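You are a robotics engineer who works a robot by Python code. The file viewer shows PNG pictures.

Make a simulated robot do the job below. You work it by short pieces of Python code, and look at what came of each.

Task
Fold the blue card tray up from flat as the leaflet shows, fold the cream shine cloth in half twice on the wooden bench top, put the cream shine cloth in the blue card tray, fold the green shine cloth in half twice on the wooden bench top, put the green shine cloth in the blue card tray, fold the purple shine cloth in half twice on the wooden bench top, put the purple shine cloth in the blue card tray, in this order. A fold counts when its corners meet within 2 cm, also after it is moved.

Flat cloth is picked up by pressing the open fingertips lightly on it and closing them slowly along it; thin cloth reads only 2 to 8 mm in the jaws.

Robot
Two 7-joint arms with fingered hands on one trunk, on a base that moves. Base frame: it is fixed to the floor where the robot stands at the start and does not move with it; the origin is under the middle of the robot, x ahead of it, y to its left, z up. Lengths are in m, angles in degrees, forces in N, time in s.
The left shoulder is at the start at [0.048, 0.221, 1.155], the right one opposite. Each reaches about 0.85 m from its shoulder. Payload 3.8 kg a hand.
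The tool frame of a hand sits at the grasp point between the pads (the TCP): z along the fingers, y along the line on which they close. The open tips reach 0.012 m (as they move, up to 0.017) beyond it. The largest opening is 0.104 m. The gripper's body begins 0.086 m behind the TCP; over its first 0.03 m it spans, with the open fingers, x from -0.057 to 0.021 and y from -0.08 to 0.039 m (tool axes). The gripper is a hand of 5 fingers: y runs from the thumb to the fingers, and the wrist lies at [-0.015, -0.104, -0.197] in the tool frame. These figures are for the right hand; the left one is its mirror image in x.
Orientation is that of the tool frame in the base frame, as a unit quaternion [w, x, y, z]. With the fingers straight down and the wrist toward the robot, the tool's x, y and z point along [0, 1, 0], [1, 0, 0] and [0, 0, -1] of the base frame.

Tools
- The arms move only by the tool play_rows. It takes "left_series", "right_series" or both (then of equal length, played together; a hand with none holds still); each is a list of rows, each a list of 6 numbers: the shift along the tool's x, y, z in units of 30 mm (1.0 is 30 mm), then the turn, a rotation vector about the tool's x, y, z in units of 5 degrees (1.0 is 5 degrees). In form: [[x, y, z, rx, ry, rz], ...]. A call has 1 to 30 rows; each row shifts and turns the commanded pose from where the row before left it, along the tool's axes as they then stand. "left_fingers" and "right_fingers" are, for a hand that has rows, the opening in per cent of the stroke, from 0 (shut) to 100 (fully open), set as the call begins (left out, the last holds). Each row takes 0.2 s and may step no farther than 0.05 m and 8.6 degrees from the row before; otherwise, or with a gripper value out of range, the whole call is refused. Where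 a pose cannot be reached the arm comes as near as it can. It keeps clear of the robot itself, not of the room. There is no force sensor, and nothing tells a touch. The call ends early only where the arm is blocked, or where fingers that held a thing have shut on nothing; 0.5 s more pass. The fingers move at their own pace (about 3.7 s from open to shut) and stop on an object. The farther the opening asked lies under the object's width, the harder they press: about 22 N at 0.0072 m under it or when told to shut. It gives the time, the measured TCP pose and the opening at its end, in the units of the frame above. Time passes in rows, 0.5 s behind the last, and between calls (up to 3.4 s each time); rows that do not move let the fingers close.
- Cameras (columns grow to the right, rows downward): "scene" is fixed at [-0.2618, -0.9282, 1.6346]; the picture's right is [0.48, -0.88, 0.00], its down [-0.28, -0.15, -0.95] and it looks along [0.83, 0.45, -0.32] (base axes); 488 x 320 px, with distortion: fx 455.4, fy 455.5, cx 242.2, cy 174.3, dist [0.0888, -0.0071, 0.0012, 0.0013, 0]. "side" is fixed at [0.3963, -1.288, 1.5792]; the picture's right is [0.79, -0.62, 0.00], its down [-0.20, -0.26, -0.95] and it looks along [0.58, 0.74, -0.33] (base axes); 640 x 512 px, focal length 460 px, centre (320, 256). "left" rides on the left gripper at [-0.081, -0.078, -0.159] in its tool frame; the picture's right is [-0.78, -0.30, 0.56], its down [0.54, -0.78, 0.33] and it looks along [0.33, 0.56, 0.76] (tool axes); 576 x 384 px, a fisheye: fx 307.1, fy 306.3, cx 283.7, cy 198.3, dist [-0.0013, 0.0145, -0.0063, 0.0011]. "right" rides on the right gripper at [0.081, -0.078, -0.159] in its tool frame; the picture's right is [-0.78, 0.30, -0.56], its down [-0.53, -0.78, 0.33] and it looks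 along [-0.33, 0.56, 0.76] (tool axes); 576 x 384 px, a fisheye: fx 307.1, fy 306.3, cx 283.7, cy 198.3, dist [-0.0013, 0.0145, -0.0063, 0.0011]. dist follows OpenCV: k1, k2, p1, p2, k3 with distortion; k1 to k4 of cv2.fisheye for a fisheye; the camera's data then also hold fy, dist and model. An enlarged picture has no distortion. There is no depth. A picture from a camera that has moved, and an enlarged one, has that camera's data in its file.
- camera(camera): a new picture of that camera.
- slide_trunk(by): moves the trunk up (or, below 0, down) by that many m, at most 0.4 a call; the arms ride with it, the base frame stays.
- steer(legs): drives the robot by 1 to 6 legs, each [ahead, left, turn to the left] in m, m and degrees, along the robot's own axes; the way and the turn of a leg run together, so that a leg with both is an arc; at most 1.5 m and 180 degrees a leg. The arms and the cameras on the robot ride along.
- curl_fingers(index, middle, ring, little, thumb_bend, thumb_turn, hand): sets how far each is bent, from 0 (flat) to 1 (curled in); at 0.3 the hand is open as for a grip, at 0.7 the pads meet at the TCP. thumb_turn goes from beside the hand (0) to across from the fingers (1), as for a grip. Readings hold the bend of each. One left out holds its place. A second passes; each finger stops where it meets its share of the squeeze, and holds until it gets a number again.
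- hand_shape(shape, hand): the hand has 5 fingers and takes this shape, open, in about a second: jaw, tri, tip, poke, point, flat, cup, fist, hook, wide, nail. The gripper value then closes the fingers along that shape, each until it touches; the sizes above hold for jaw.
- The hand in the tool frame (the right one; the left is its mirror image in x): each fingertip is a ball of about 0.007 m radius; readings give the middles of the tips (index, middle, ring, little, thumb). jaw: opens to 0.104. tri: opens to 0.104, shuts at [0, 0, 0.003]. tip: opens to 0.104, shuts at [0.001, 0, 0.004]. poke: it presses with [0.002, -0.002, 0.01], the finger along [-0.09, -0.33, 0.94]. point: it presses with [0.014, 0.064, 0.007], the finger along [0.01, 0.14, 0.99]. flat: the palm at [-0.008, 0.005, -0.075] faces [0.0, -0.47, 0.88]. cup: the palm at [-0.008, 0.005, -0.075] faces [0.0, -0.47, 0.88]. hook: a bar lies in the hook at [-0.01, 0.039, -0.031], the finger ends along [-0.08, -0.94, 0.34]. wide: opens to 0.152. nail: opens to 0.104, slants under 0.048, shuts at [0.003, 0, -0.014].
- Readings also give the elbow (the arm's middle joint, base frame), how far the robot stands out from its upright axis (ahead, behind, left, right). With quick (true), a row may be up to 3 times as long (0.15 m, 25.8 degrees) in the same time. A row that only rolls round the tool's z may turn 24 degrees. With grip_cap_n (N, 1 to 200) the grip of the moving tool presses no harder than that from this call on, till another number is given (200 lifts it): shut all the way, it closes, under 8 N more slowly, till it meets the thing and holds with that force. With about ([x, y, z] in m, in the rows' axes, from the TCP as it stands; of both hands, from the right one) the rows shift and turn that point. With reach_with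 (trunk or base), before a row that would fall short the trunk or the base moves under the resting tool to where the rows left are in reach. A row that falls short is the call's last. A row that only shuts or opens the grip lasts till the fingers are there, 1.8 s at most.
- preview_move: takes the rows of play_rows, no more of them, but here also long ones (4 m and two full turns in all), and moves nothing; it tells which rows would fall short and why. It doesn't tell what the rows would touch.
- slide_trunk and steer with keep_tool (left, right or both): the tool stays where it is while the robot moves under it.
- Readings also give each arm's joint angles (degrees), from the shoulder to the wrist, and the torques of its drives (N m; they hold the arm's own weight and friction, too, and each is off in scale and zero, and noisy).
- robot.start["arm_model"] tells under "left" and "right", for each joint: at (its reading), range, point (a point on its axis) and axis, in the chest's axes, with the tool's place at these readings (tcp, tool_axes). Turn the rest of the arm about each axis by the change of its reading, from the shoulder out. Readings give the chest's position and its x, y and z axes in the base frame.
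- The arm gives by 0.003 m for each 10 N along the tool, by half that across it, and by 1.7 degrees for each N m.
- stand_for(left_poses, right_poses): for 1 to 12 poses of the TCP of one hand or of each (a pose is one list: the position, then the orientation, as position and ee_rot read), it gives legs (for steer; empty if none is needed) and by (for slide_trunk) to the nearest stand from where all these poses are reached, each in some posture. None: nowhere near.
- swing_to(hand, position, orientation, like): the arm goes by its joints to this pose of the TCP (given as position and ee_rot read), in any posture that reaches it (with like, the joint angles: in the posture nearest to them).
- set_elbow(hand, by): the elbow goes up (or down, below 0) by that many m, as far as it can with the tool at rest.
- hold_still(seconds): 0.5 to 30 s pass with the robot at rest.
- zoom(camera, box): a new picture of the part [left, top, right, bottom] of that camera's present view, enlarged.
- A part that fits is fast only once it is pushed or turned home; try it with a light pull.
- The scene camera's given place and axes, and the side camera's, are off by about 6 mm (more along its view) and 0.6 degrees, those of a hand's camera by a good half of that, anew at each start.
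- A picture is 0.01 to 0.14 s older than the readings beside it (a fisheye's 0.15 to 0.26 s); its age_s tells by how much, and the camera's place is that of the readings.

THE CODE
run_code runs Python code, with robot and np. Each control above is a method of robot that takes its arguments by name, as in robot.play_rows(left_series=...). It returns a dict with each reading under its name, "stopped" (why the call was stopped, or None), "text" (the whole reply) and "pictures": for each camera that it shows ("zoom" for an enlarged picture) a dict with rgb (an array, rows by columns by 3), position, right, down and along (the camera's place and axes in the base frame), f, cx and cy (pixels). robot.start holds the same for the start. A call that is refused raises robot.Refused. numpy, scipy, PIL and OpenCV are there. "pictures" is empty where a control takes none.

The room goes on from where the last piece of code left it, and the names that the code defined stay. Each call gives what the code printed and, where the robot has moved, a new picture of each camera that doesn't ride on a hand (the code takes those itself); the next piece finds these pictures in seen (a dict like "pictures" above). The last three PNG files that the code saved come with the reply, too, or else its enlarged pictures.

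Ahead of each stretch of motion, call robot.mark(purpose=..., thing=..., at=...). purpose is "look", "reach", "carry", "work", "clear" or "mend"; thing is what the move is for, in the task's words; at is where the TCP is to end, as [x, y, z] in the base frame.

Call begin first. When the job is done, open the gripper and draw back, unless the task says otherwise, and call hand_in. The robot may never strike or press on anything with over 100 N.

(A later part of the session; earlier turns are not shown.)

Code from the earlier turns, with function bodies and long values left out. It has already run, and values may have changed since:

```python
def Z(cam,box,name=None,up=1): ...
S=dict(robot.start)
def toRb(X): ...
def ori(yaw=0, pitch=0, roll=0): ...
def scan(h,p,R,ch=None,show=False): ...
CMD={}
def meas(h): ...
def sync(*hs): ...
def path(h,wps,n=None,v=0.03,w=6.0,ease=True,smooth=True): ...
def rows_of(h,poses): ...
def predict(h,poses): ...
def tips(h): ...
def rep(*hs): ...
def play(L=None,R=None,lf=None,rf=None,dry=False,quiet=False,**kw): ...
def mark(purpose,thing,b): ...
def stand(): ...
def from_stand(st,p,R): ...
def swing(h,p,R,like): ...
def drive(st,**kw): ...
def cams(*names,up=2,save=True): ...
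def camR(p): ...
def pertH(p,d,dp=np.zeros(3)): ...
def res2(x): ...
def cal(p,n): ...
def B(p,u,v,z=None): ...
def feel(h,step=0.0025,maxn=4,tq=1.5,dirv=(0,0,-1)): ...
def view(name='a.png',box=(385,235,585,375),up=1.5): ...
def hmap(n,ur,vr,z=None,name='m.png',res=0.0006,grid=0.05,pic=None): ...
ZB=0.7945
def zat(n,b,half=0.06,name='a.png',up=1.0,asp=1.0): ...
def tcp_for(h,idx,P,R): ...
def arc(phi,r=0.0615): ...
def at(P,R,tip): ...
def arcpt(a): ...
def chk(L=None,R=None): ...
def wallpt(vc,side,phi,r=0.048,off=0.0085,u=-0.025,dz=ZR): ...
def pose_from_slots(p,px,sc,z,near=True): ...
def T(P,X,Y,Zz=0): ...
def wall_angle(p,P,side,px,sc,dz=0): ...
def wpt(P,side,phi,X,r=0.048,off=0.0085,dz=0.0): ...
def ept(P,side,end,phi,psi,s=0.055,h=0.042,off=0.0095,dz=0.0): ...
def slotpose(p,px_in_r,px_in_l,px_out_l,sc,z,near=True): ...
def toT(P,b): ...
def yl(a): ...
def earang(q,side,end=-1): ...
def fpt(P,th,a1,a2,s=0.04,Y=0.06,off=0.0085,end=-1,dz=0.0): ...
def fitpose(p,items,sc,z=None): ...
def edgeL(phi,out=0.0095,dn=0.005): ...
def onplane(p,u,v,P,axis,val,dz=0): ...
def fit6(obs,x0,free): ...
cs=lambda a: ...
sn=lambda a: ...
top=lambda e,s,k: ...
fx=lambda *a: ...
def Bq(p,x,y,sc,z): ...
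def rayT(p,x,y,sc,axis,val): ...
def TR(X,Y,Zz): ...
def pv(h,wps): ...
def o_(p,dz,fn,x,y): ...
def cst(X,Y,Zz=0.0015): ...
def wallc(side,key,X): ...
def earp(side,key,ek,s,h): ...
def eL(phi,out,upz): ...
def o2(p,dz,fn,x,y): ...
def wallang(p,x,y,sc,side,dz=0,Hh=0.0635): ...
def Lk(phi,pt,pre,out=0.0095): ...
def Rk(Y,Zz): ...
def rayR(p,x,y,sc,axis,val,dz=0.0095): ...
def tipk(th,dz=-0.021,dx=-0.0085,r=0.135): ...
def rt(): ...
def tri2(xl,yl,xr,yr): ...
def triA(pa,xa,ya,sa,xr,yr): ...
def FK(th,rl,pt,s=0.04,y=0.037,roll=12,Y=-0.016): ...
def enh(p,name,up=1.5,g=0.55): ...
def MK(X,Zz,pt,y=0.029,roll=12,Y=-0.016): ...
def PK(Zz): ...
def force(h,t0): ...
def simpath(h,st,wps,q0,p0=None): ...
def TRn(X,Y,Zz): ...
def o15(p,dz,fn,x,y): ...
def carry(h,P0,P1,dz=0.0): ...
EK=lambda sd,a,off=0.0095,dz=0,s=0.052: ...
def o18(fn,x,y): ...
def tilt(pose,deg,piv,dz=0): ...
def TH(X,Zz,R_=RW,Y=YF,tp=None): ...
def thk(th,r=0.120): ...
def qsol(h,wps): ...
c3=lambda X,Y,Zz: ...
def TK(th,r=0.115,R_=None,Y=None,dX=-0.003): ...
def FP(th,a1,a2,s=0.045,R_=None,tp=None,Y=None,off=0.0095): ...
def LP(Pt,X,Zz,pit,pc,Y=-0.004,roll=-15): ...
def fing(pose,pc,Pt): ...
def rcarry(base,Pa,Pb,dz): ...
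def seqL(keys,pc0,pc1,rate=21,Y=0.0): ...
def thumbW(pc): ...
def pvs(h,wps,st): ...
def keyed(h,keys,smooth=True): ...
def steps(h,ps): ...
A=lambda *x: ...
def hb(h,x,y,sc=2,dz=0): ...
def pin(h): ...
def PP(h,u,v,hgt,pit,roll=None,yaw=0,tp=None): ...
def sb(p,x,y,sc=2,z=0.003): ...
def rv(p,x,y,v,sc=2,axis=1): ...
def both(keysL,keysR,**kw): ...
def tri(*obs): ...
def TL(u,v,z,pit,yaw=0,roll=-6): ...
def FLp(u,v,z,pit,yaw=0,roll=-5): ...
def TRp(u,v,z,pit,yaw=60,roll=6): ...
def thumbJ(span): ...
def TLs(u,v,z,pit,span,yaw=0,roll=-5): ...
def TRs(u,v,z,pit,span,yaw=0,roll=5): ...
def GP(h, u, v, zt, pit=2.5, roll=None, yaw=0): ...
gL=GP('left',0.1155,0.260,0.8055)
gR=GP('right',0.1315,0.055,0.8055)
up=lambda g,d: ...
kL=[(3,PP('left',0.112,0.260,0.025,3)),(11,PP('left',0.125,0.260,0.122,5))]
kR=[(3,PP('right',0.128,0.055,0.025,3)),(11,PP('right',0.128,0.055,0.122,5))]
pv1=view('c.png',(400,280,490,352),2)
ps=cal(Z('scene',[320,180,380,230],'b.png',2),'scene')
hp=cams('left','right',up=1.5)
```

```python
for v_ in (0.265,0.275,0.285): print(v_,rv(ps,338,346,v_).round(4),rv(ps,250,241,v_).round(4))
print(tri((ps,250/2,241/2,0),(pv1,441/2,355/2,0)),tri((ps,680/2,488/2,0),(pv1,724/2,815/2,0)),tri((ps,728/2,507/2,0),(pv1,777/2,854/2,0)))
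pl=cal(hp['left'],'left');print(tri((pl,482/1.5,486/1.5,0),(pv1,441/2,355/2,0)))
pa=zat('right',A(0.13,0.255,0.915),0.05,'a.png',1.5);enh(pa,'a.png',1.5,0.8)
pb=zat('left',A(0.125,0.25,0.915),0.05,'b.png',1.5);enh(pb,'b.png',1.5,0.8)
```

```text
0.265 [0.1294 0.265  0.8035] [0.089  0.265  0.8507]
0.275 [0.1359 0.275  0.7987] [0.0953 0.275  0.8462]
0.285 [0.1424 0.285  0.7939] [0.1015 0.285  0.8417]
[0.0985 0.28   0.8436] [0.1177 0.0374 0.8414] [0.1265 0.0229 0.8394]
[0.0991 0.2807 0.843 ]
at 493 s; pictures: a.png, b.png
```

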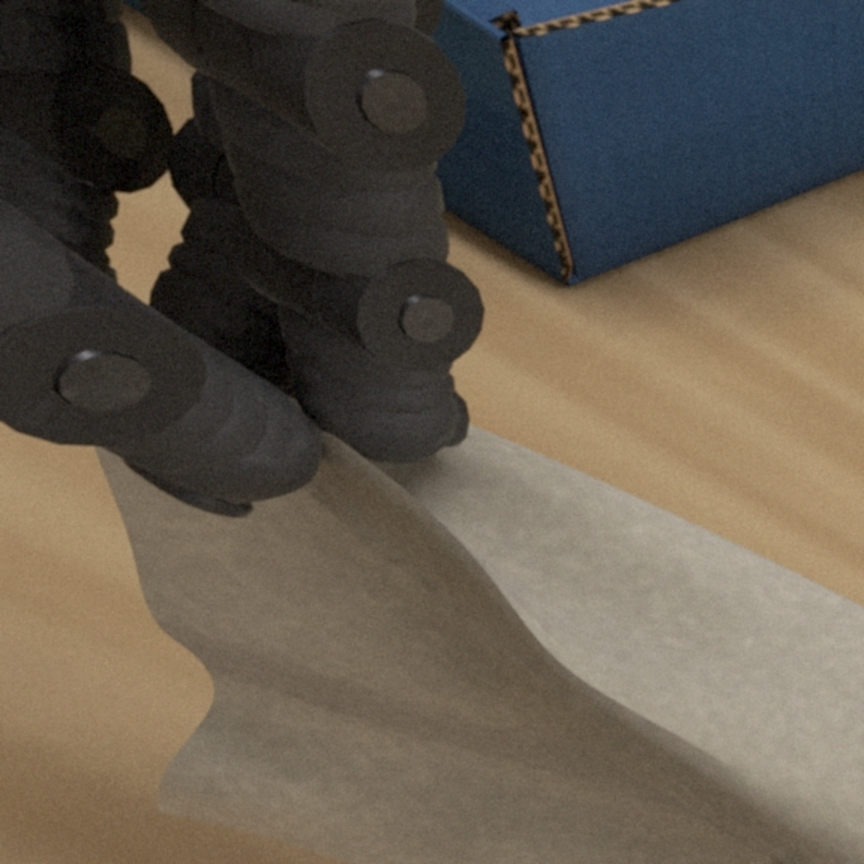

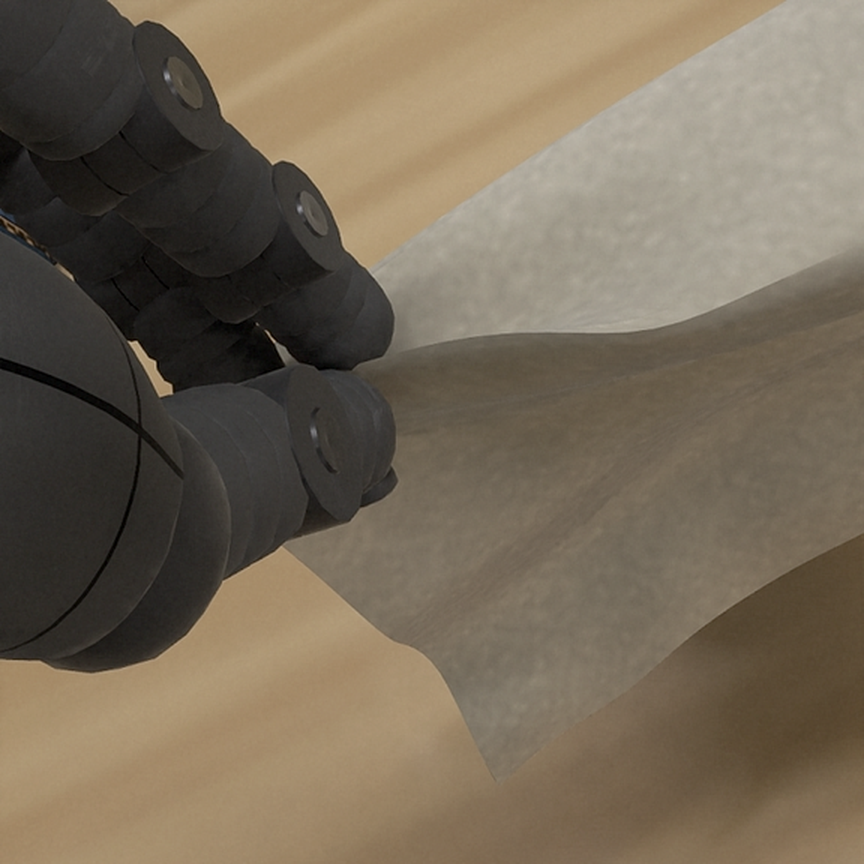

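```python
kL=[(3,PP('left',0.137,0.259,0.108,5)),(8,PP('left',0.131,0.259,0.082,5))];kR=[(3,PP('right',0.136,0.055,0.110,5)),(8,PP('right',0.132,0.055,0.088,5))]
mark('mend','cream shine cloth: lay it down',A(0.21,0.26,0.82));both(kL,kR)
pv1=view('c.png',(400,290,480,354),2)
ps=cal(Z('scene',[315,180,385,230],'b.png',2),'scene');enh(ps,'b.png',2,0.8)
pa=zat('left',A(0.11,0.25,0.82),0.08,'a.png',1.5);enh(pa,'a.png',1.5,0.8)
```

```text
(np.float64(0.0072), np.float64(0.0)) (np.float64(0.0056), np.float64(0.0))
 chk left err 0.0001 (0.082, 'elb', 'shirts') [ 23.  17. -51. 121.  -5. -89.  55.] [-0.148  0.554  0.954]
 chk right err 0.0001 (0.16, 'palm2', 'bench') [ 32.  78. -52. 135.  28. -57.  72.] [-0.191 -0.232  1.152]
 armarm (0.021, 'cam', 'cam')
left p [0.1322 0.2579 0.893 ] err mm [0.3 0.1 0.5] rot [-0.2 -0.2  0.1] gap 0.0 q [23.0, 17.3, -51.4, 120.8, -4.9, -88.7, 55.9] elb [-0.146  0.556  0.954] (0.081, 'elb', 'shirts')
right p [0.1322 0.0553 0.9066] err mm [-1.6 -0.   0.2] rot [ 0.1 -0.3  0. ] gap 0.0 q [31.5, 78.2, -52.1, 135.5, 27.4, -56.4, 72.2] elb [-0.192 -0.232  1.153] (0.16, 'palm2', 'bench')
at 495 s; pictures: scene, side, c.png, b.png, a.png
```

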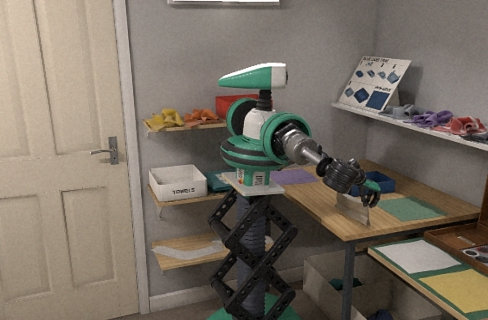

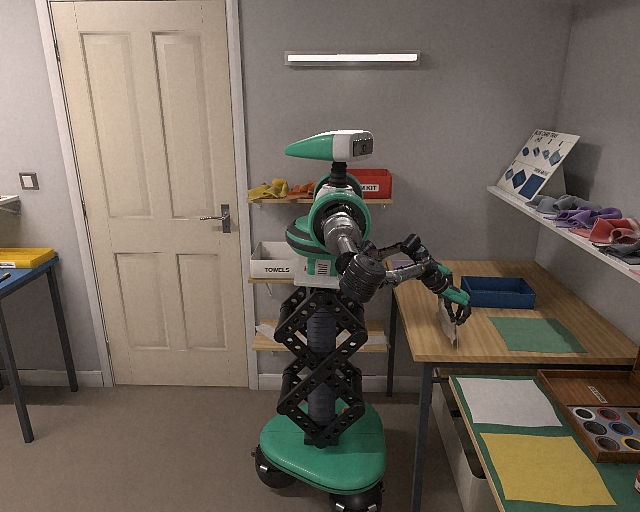

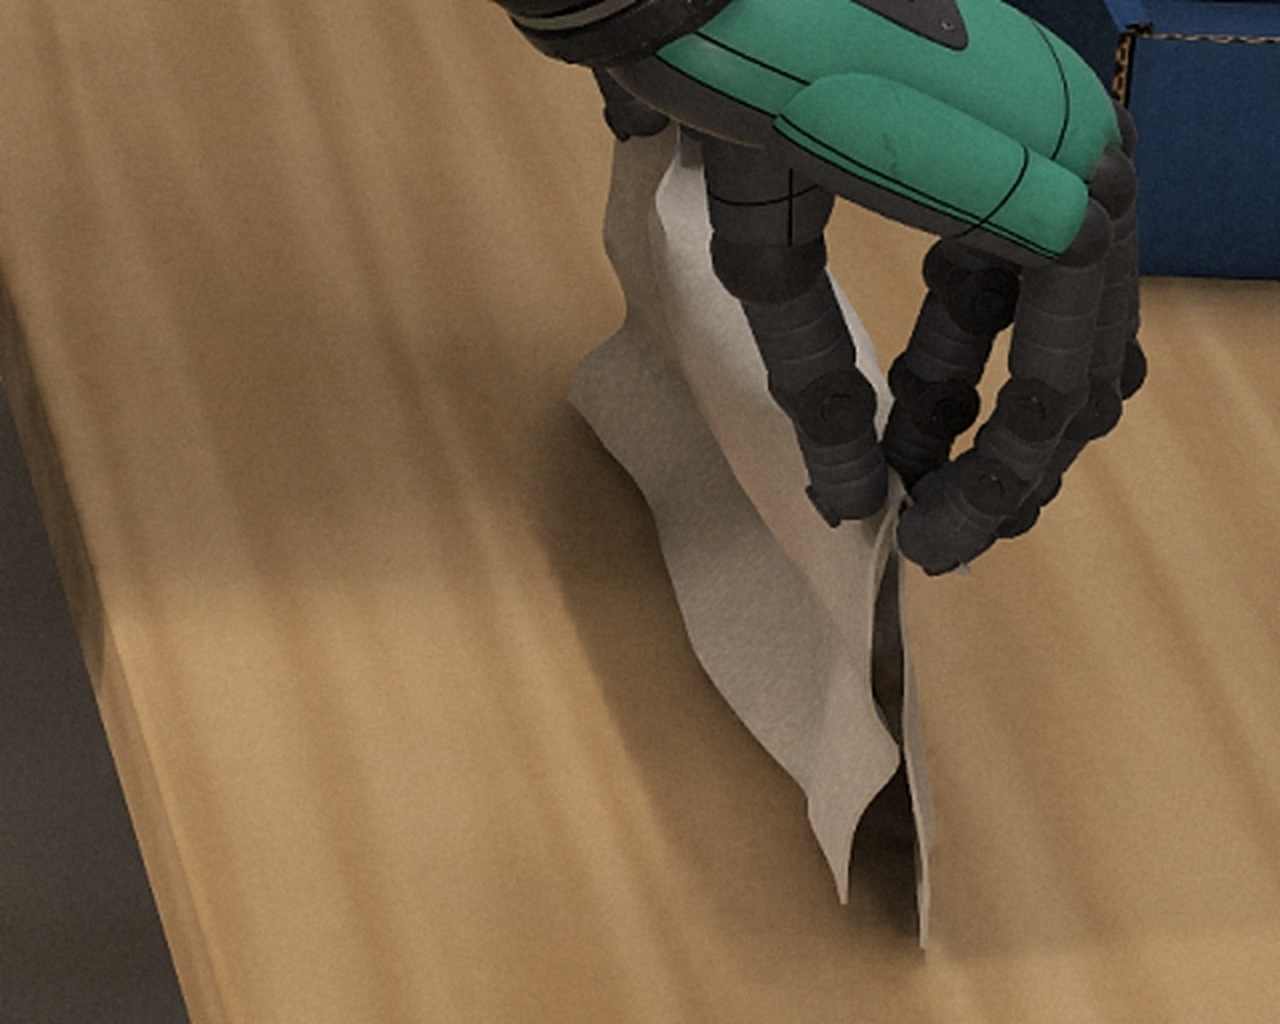

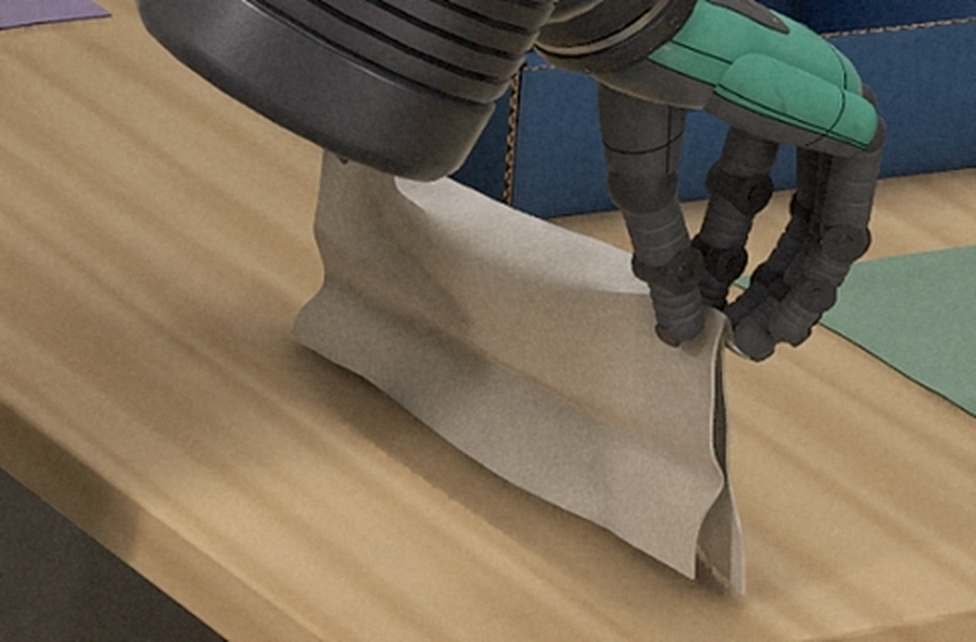

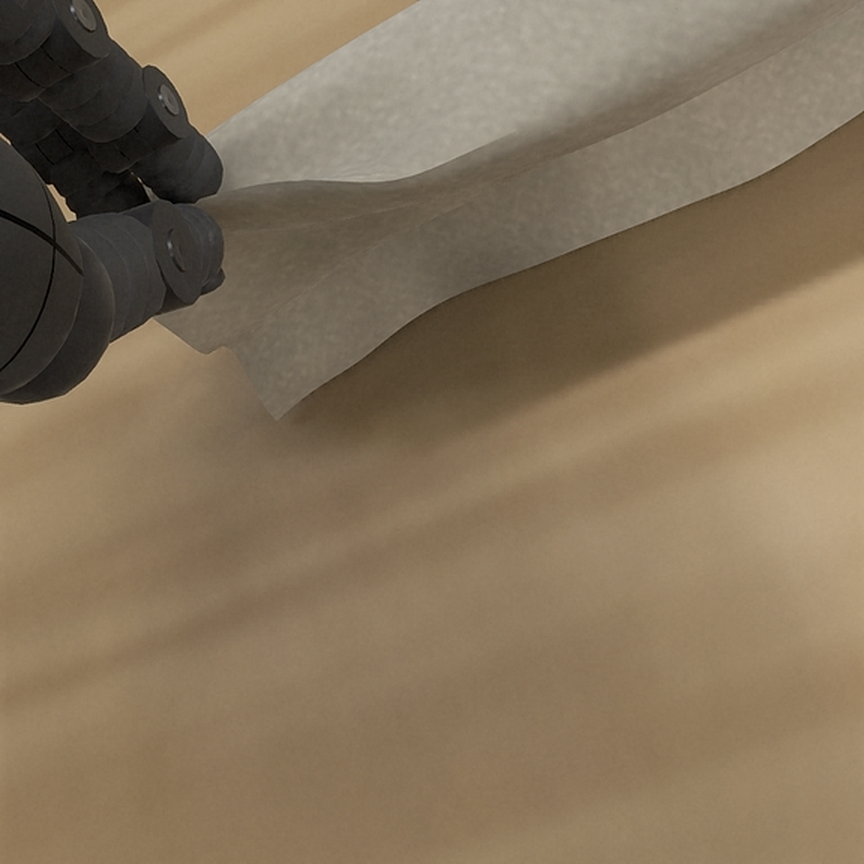

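```python
kL=[(4,PP('left',0.142,0.259,0.068,5)),(9,PP('left',0.166,0.259,0.042,5))];kR=[(4,PP('right',0.152,0.055,0.077,5)),(9,PP('right',0.182,0.055,0.050,5))]
both(kL,kR)
pv1=view('c.png',(410,295,490,359),2)
ps=cal(Z('scene',[315,180,395,235],'b.png',2),'scene');enh(ps,'b.png',2,0.8)
pa=zat('left',A(0.13,0.25,0.81),0.08,'a.png',1.5);enh(pa,'a.png',1.5,0.8)
```

```text
(np.float64(0.0088), np.float64(0.0)) (np.float64(0.0099), np.float64(0.0))
 chk left err 0.0001 (0.082, 'elb', 'shirts') [ 24.  16. -51. 111.  -4. -80.  56.] [-0.14   0.553  0.956]
 chk right err 0.0001 (0.122, 'palm2', 'bench') [ 34.  67. -54. 122.  27. -54.  65.] [-0.165 -0.211  1.11 ]
 armarm (0.022, 'cam', 'cam')
left p [0.1667 0.2572 0.853 ] err mm [-0.2 -0.7  0.5] rot [-0.2 -0.3 -0. ] gap 0.0 q [23.8, 16.3, -50.7, 110.7, -4.4, -79.8, 55.7] elb [-0.142  0.552  0.955] (0.084, 'elb', 'shirts')
right p [0.182  0.0559 0.8686] err mm [-1.8  0.5  0.2] rot [ 0.2 -0.2  0. ] gap 0.0 q [34.9, 68.2, -55.9, 122.2, 26.4, -53.5, 66.6] elb [-0.165 -0.213  1.114] (0.122, 'palm2', 'bench')
at 497 s; pictures: scene, side, c.png, b.png, a.png
```

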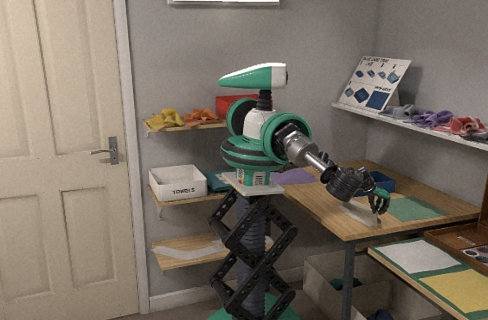

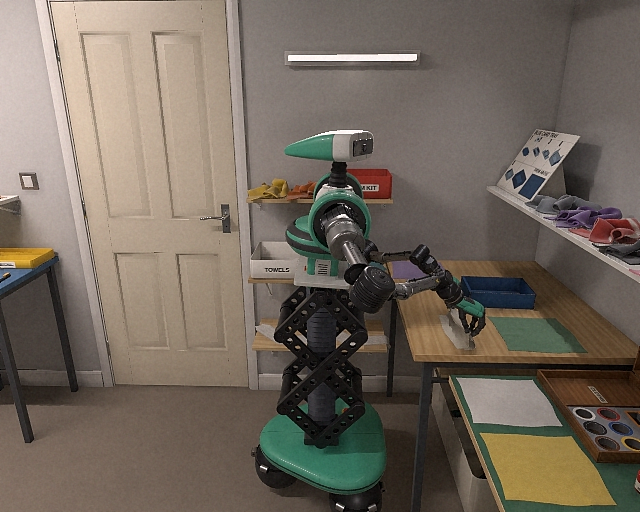

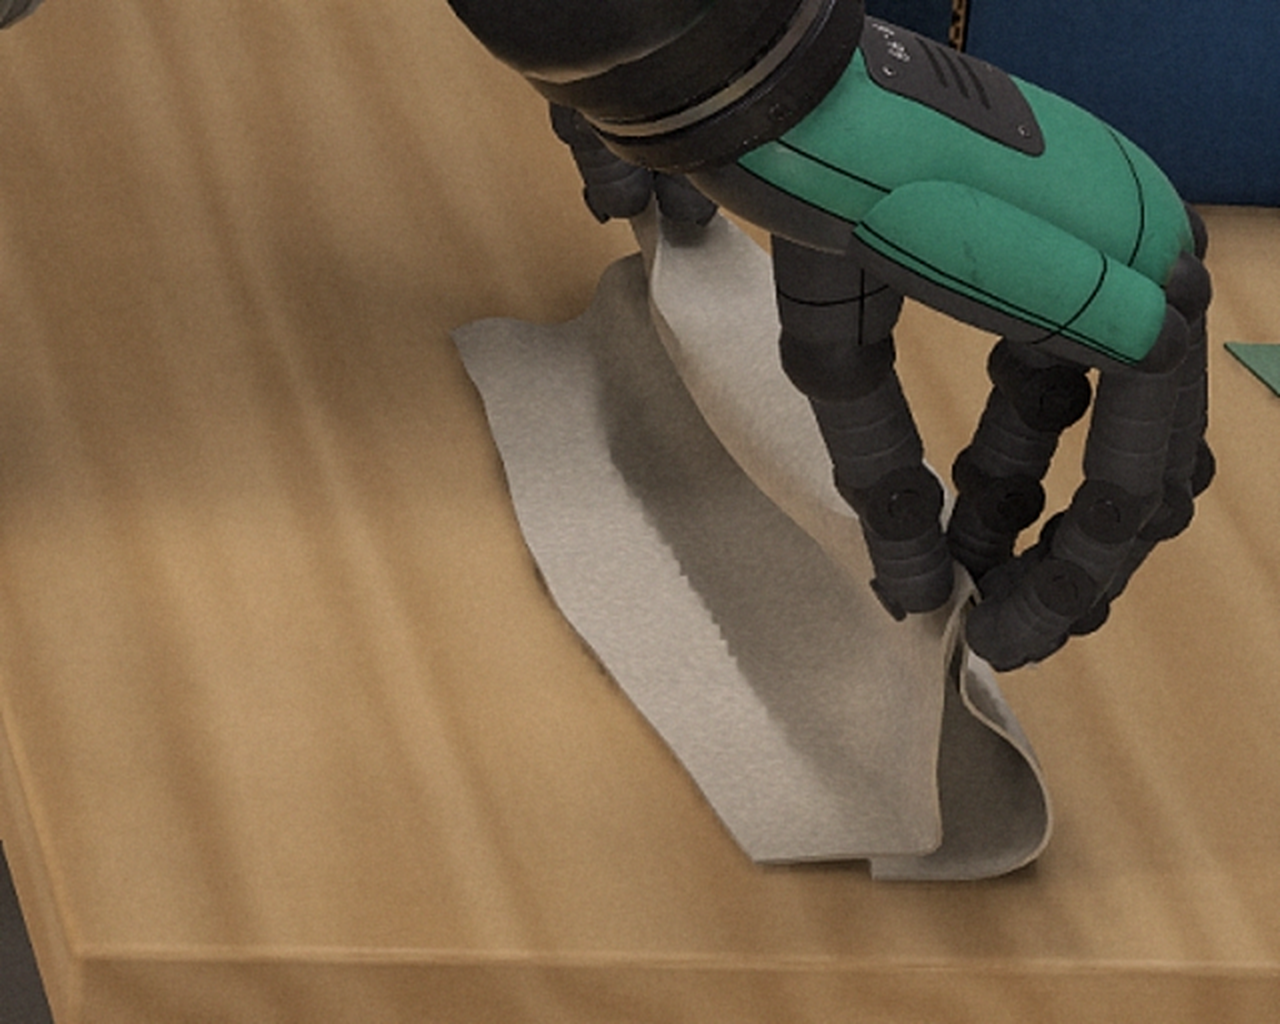

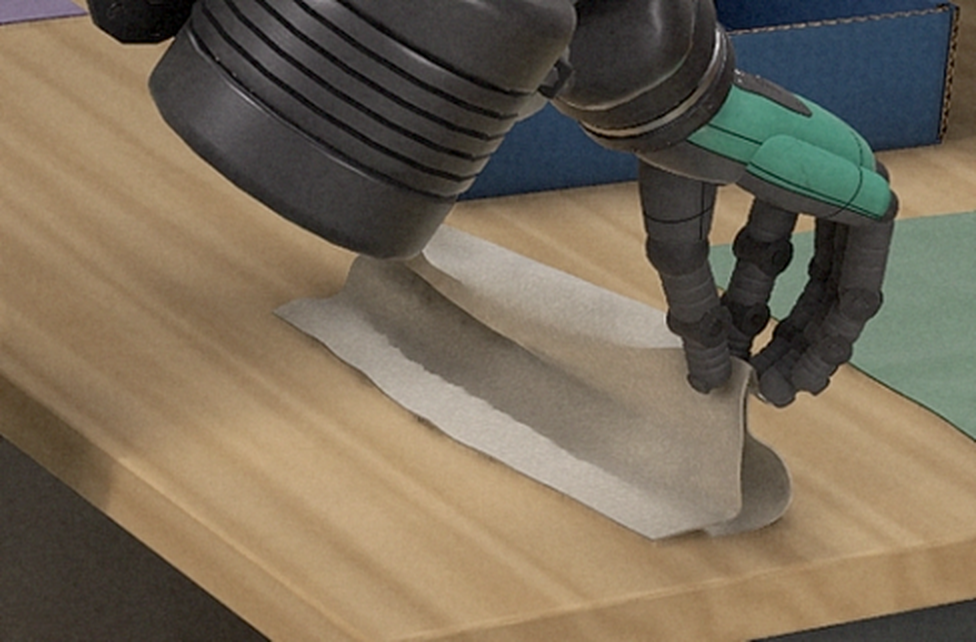

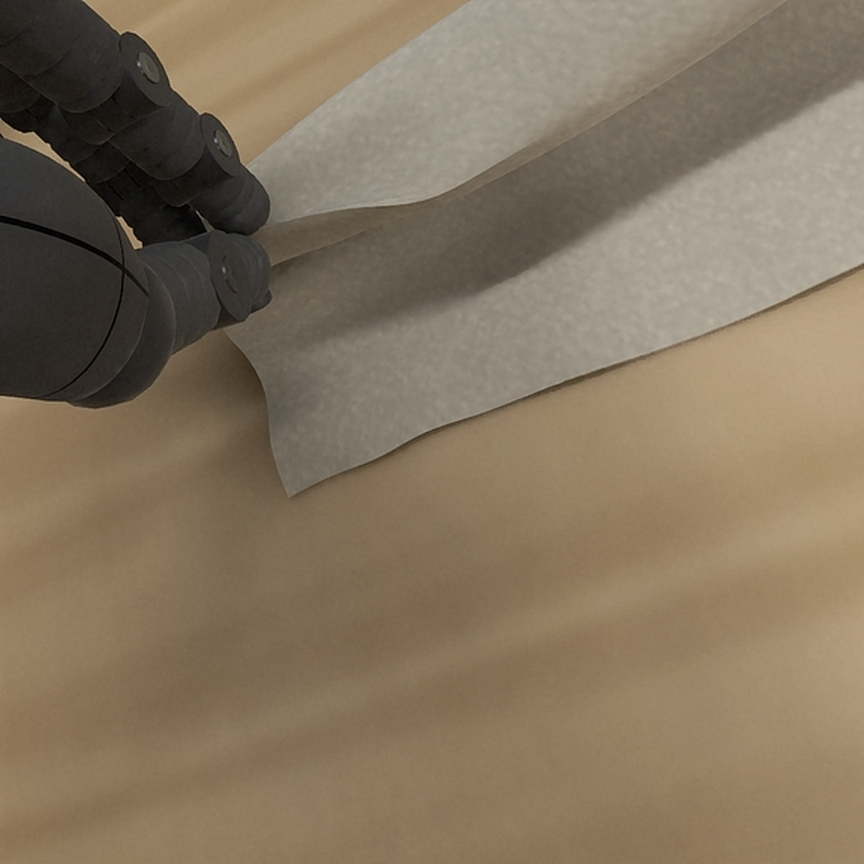

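```python
import inspect
rep()
cams('left','right')
view('v.png',(400,295,490,360),2)
```

```text
left p [0.1667 0.2572 0.853 ] err mm [-0.2 -0.7  0.5] rot [-0.2 -0.3 -0. ] gap 0.0 q [23.8, 16.3, -50.7, 110.7, -4.4, -79.8, 55.7] elb [-0.142  0.552  0.955] (0.084, 'elb', 'shirts')
right p [0.182  0.0559 0.8686] err mm [-1.8  0.5  0.2] rot [ 0.2 -0.2  0. ] gap 0.0 q [34.9, 68.2, -55.9, 122.2, 26.4, -53.5, 66.6] elb [-0.165 -0.213  1.114] (0.122, 'palm2', 'bench')
at 497 s; pictures: h.png, v.png
```

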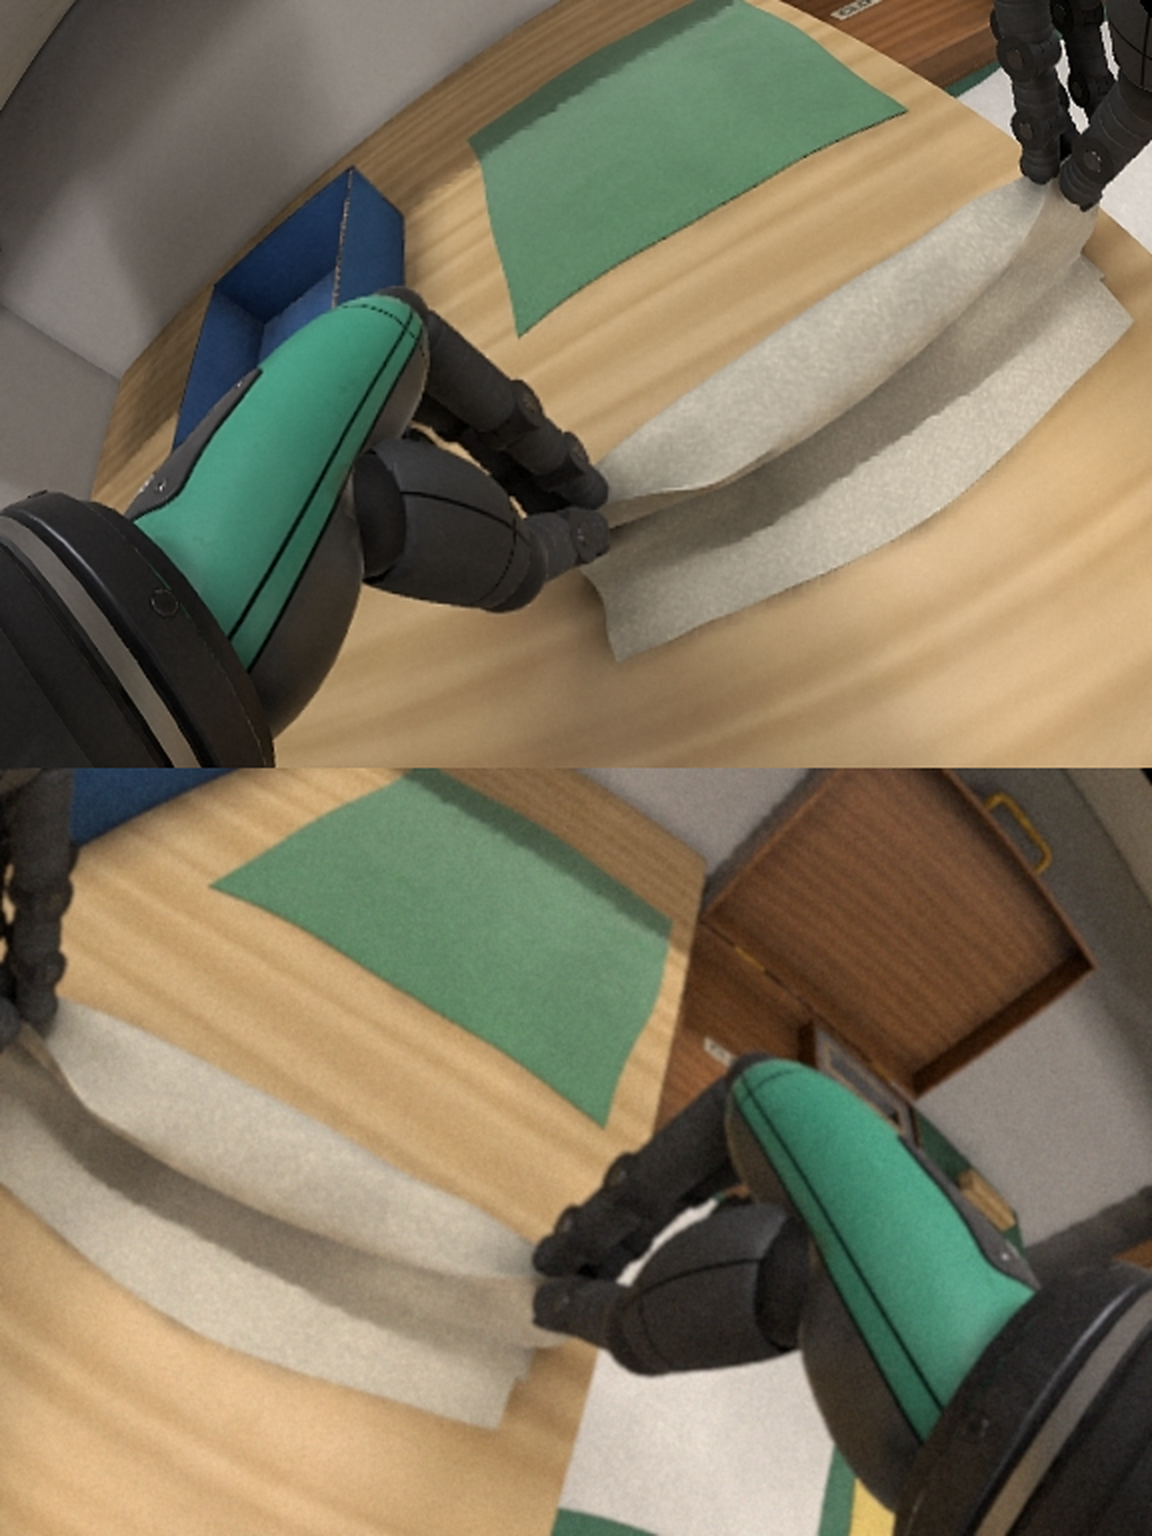

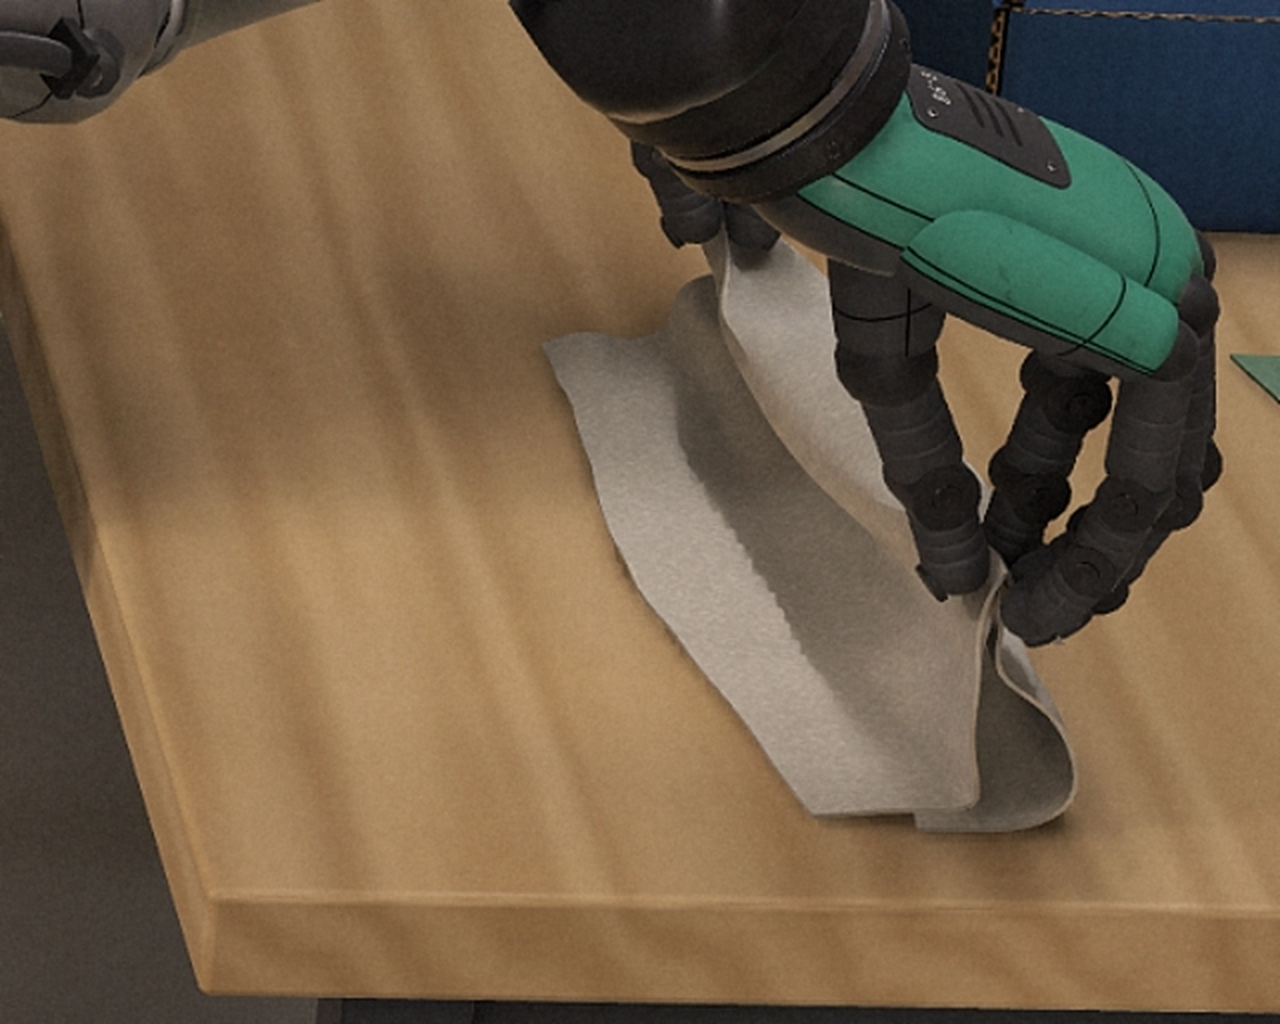

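```python
sync() if False else None
mark('work','cream shine cloth',PP('right',0.222,0.055,0.048,5)[0])
r=both([(6,PP('left',0.203,0.259,0.042,5))],[(6,PP('right',0.222,0.055,0.048,5))])
hp=cams('left','right')
pv_=view('v.png',(410,295,500,360),2)
```

```text
(np.float64(0.0079), np.float64(0.0)) (np.float64(0.0086), np.float64(0.0))
 chk left err 0.0001 (0.086, 'elb', 'shirts') [ 28.  14. -49. 103.  -2. -77.  54.] [-0.121  0.541  0.963]
 chk right err 0.0001 (0.12, 'palm2', 'bench') [ 39.  62. -56. 113.  30. -53.  60.] [-0.141 -0.196  1.098]
 armarm (0.024, 'cam', 'cam')
left p [0.2043 0.2575 0.8531] err mm [ 0.3 -0.4  0.6] rot [-0.3 -0.2 -0.1] gap 0.0 q [28.4, 14.4, -49.3, 103.6, -1.2, -76.9, 54.0] elb [-0.12   0.543  0.964] (0.097, 'elb', 'shirts')
right p [0.2223 0.0559 0.8667] err mm [-1.4  0.5  0.3] rot [ 0.3 -0.3 -0.1] gap 0.0 q [38.7, 62.0, -55.7, 113.7, 29.9, -53.3, 60.6] elb [-0.143 -0.197  1.098] (0.12, 'palm2', 'bench')
at 499 s; pictures: scene, side, h.png, v.png
```

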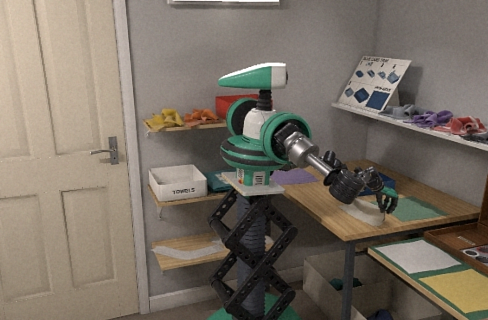

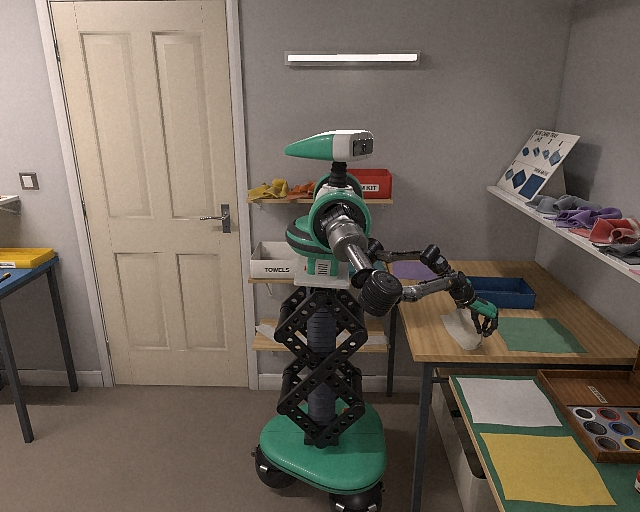

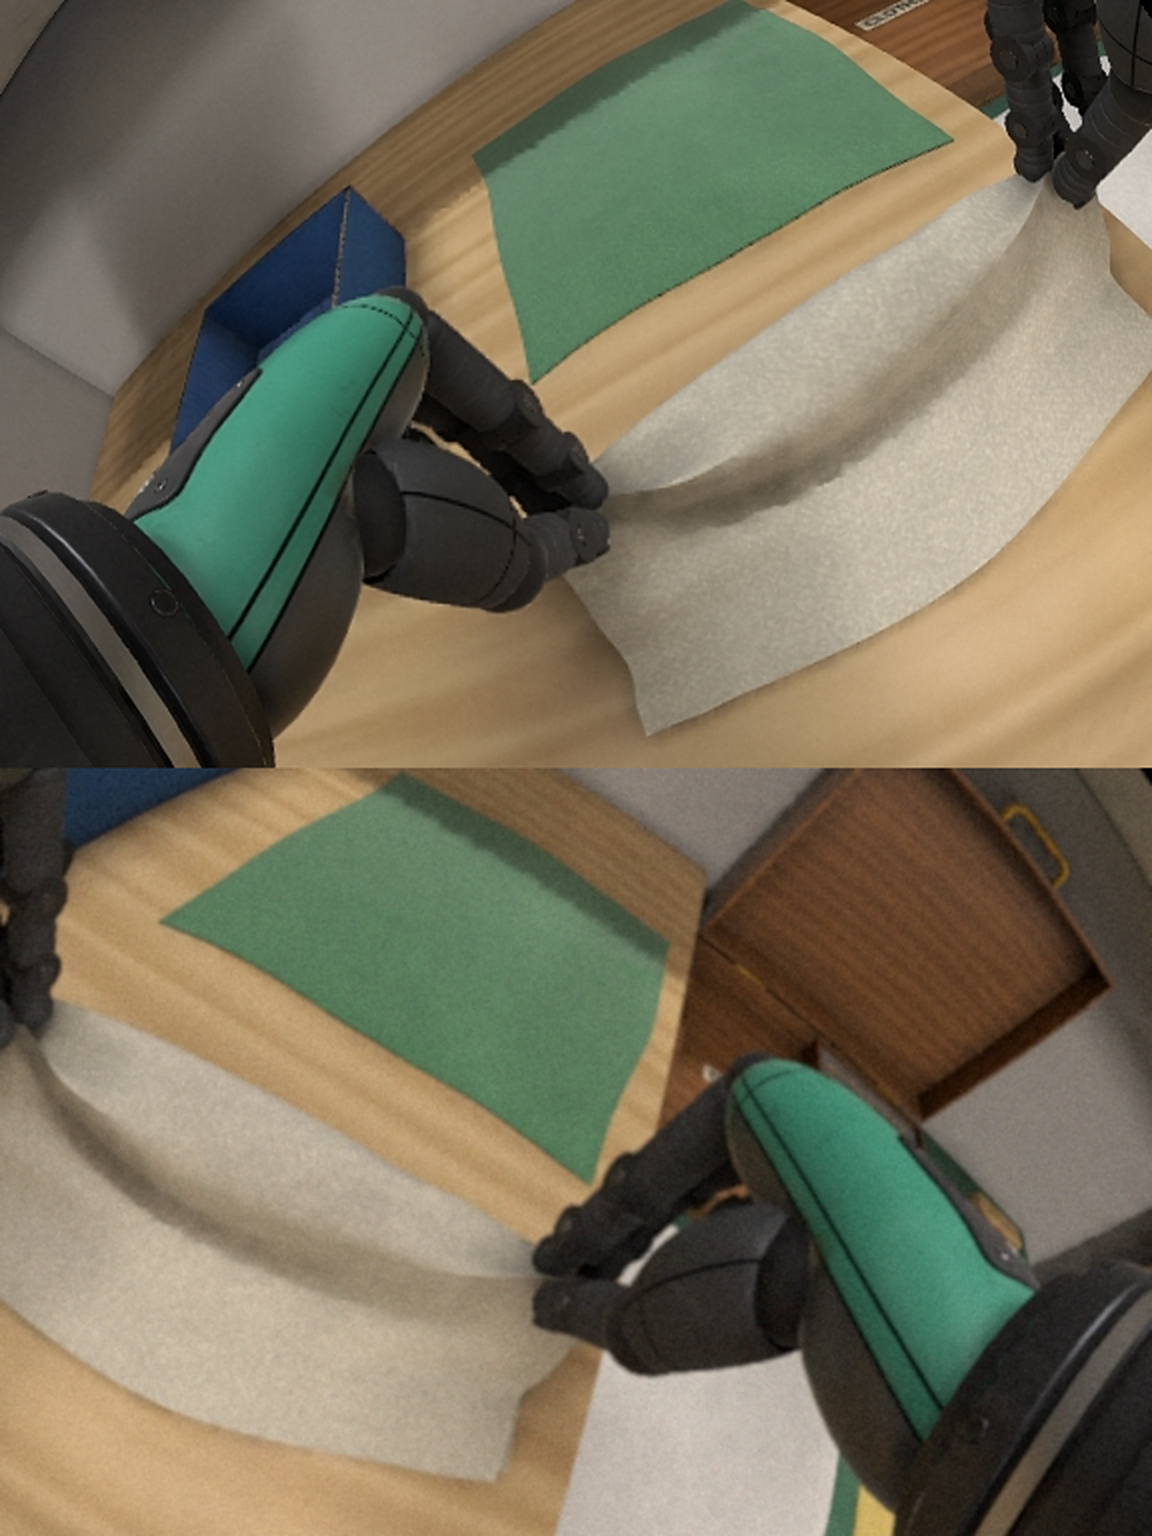

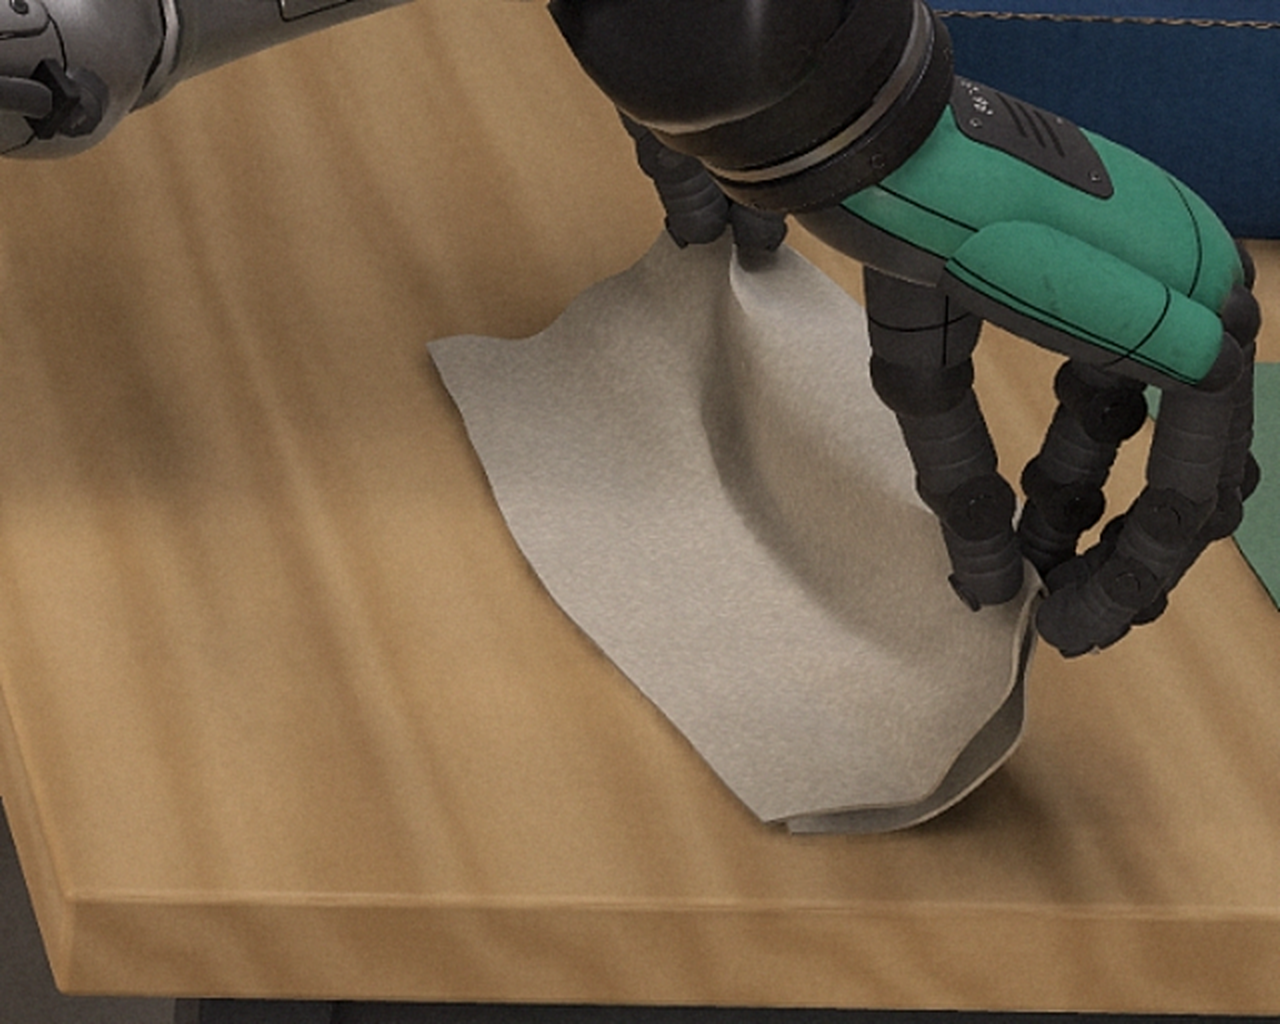

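```python
for nm,x,y in [('TL',428,345),('TR',764,822),('BR',790,833),('mid',545,590)]:
    print(nm,sb(pv_,x,y,2,0.003))
print(hb('left',648,735), hb('right',495,1480))
p1=zat('left',A(0.16,0.27,ZB+0.01),0.07,'a.png',1.5)
p2=cal(Z('scene',[335,190,395,230],'b.png',2),'scene')
```

```text
TL [0.1366 0.2829 0.7975]
TR [0.1632 0.0374 0.7975]
BR [0.1679 0.0326 0.7975]
mid [0.1375 0.1476 0.7975]
[0.1363 0.2773 0.7975] [0.1626 0.0335 0.807 ]
at 499 s; pictures: a.png, b.png
```

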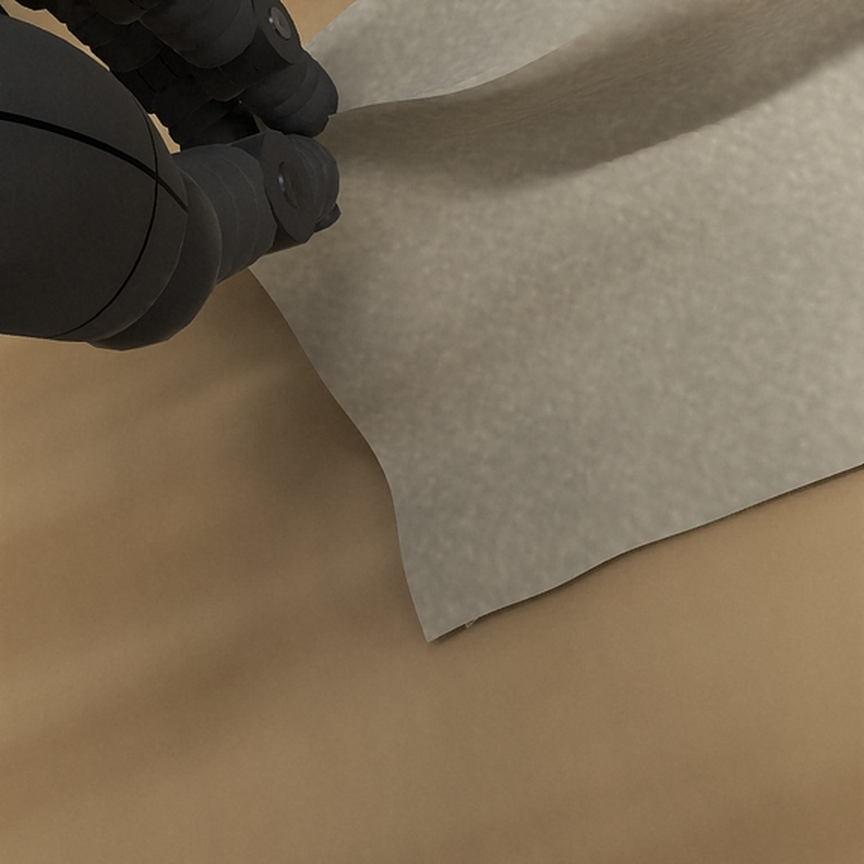

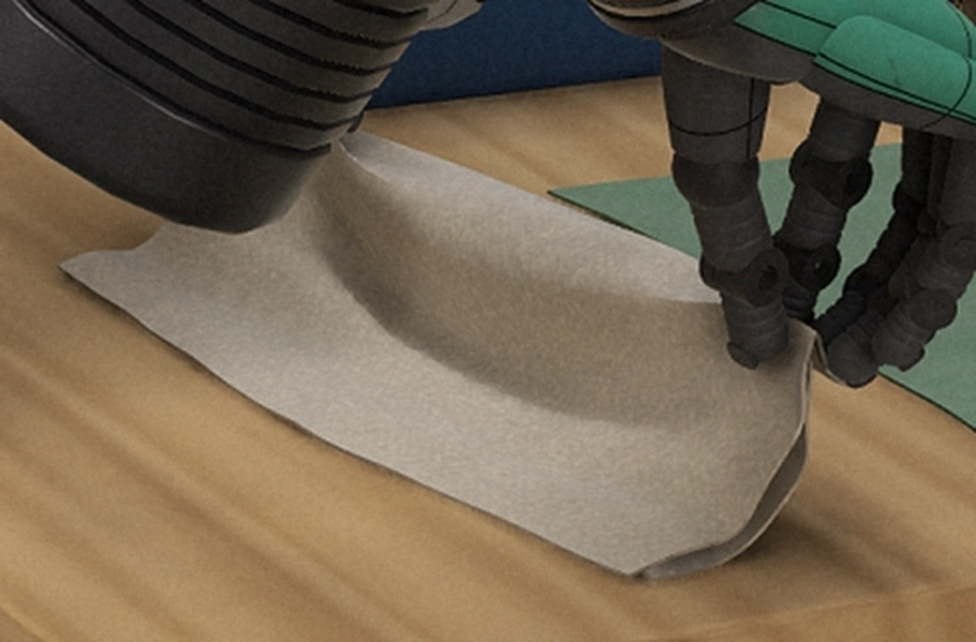

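```python
mark('work','cream shine cloth',PP('right',0.250,0.055,0.005,5)[0])
r=both([(3,PP('left',0.213,0.259,0.026,5)),(7,PP('left',0.222,0.259,0.005,5))],[(3,PP('right',0.237,0.055,0.029,5)),(7,PP('right',0.249,0.055,0.005,5))])
hp=cams('left','right')
pv_=view('v.png',(420,295,510,360),2)
print(S['left_finger_bend'] if 'left_finger_bend' in S else [k for k in S])
```

```text
(np.float64(0.0072), np.float64(0.0)) (np.float64(0.0093), np.float64(0.0))
 chk left err 0.0001 (0.069, 'palm2', 'bench') [ 29.  13. -50.  95.  -2. -70.  55.] [-0.118  0.536  0.964]
 chk right err 0.0 (0.077, 'palm2', 'bench') [ 39.  55. -58. 102.  28. -49.  58.] [-0.127 -0.176  1.075]
 armarm (0.025, 'cam', 'cam')
left p [0.2229 0.2576 0.8163] err mm [-0.  -0.2  0.8] rot [-0.3 -0.2 -0.1] gap 0.0 q [28.5, 13.1, -49.6, 95.4, -2.1, -69.8, 54.2] elb [-0.119  0.536  0.963] (0.07, 'palm2', 'bench')
right p [0.2498 0.0557 0.8236] err mm [-0.9  0.4  0.2] rot [ 0.3 -0.3 -0.1] gap 0.0 q [38.4, 55.3, -57.2, 102.9, 27.3, -48.2, 58.0] elb [-0.129 -0.177  1.074] (0.077, 'palm2', 'bench')
['stopped', 'text', 'time', 'left_position', 'left_ee_rot', 'left_finger_gap', 'left_shape', 'left_bend', 'left_fingertips', 'left_joint angles', 'left_joint torques', 'left_elbow', 'right_position', 'right_ee_rot', 'right_finger_gap', 'right_shape', 'right_bend', 'right_fingertips', 'right_joint angles', 'right_joint torques', 'right_elbow', 'trunk travel left (down, up)', 'robot x, y, heading', 'stands out', 'chest position', 'chest axes', 'pictures', 'arm_model', "left joints allow a turn about the tool's z of", "right joints allow a turn about the tool's z of", 'stopped in row 12 (right hand)']
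at 500 s; pictures: scene, side, h.png, v.png
```

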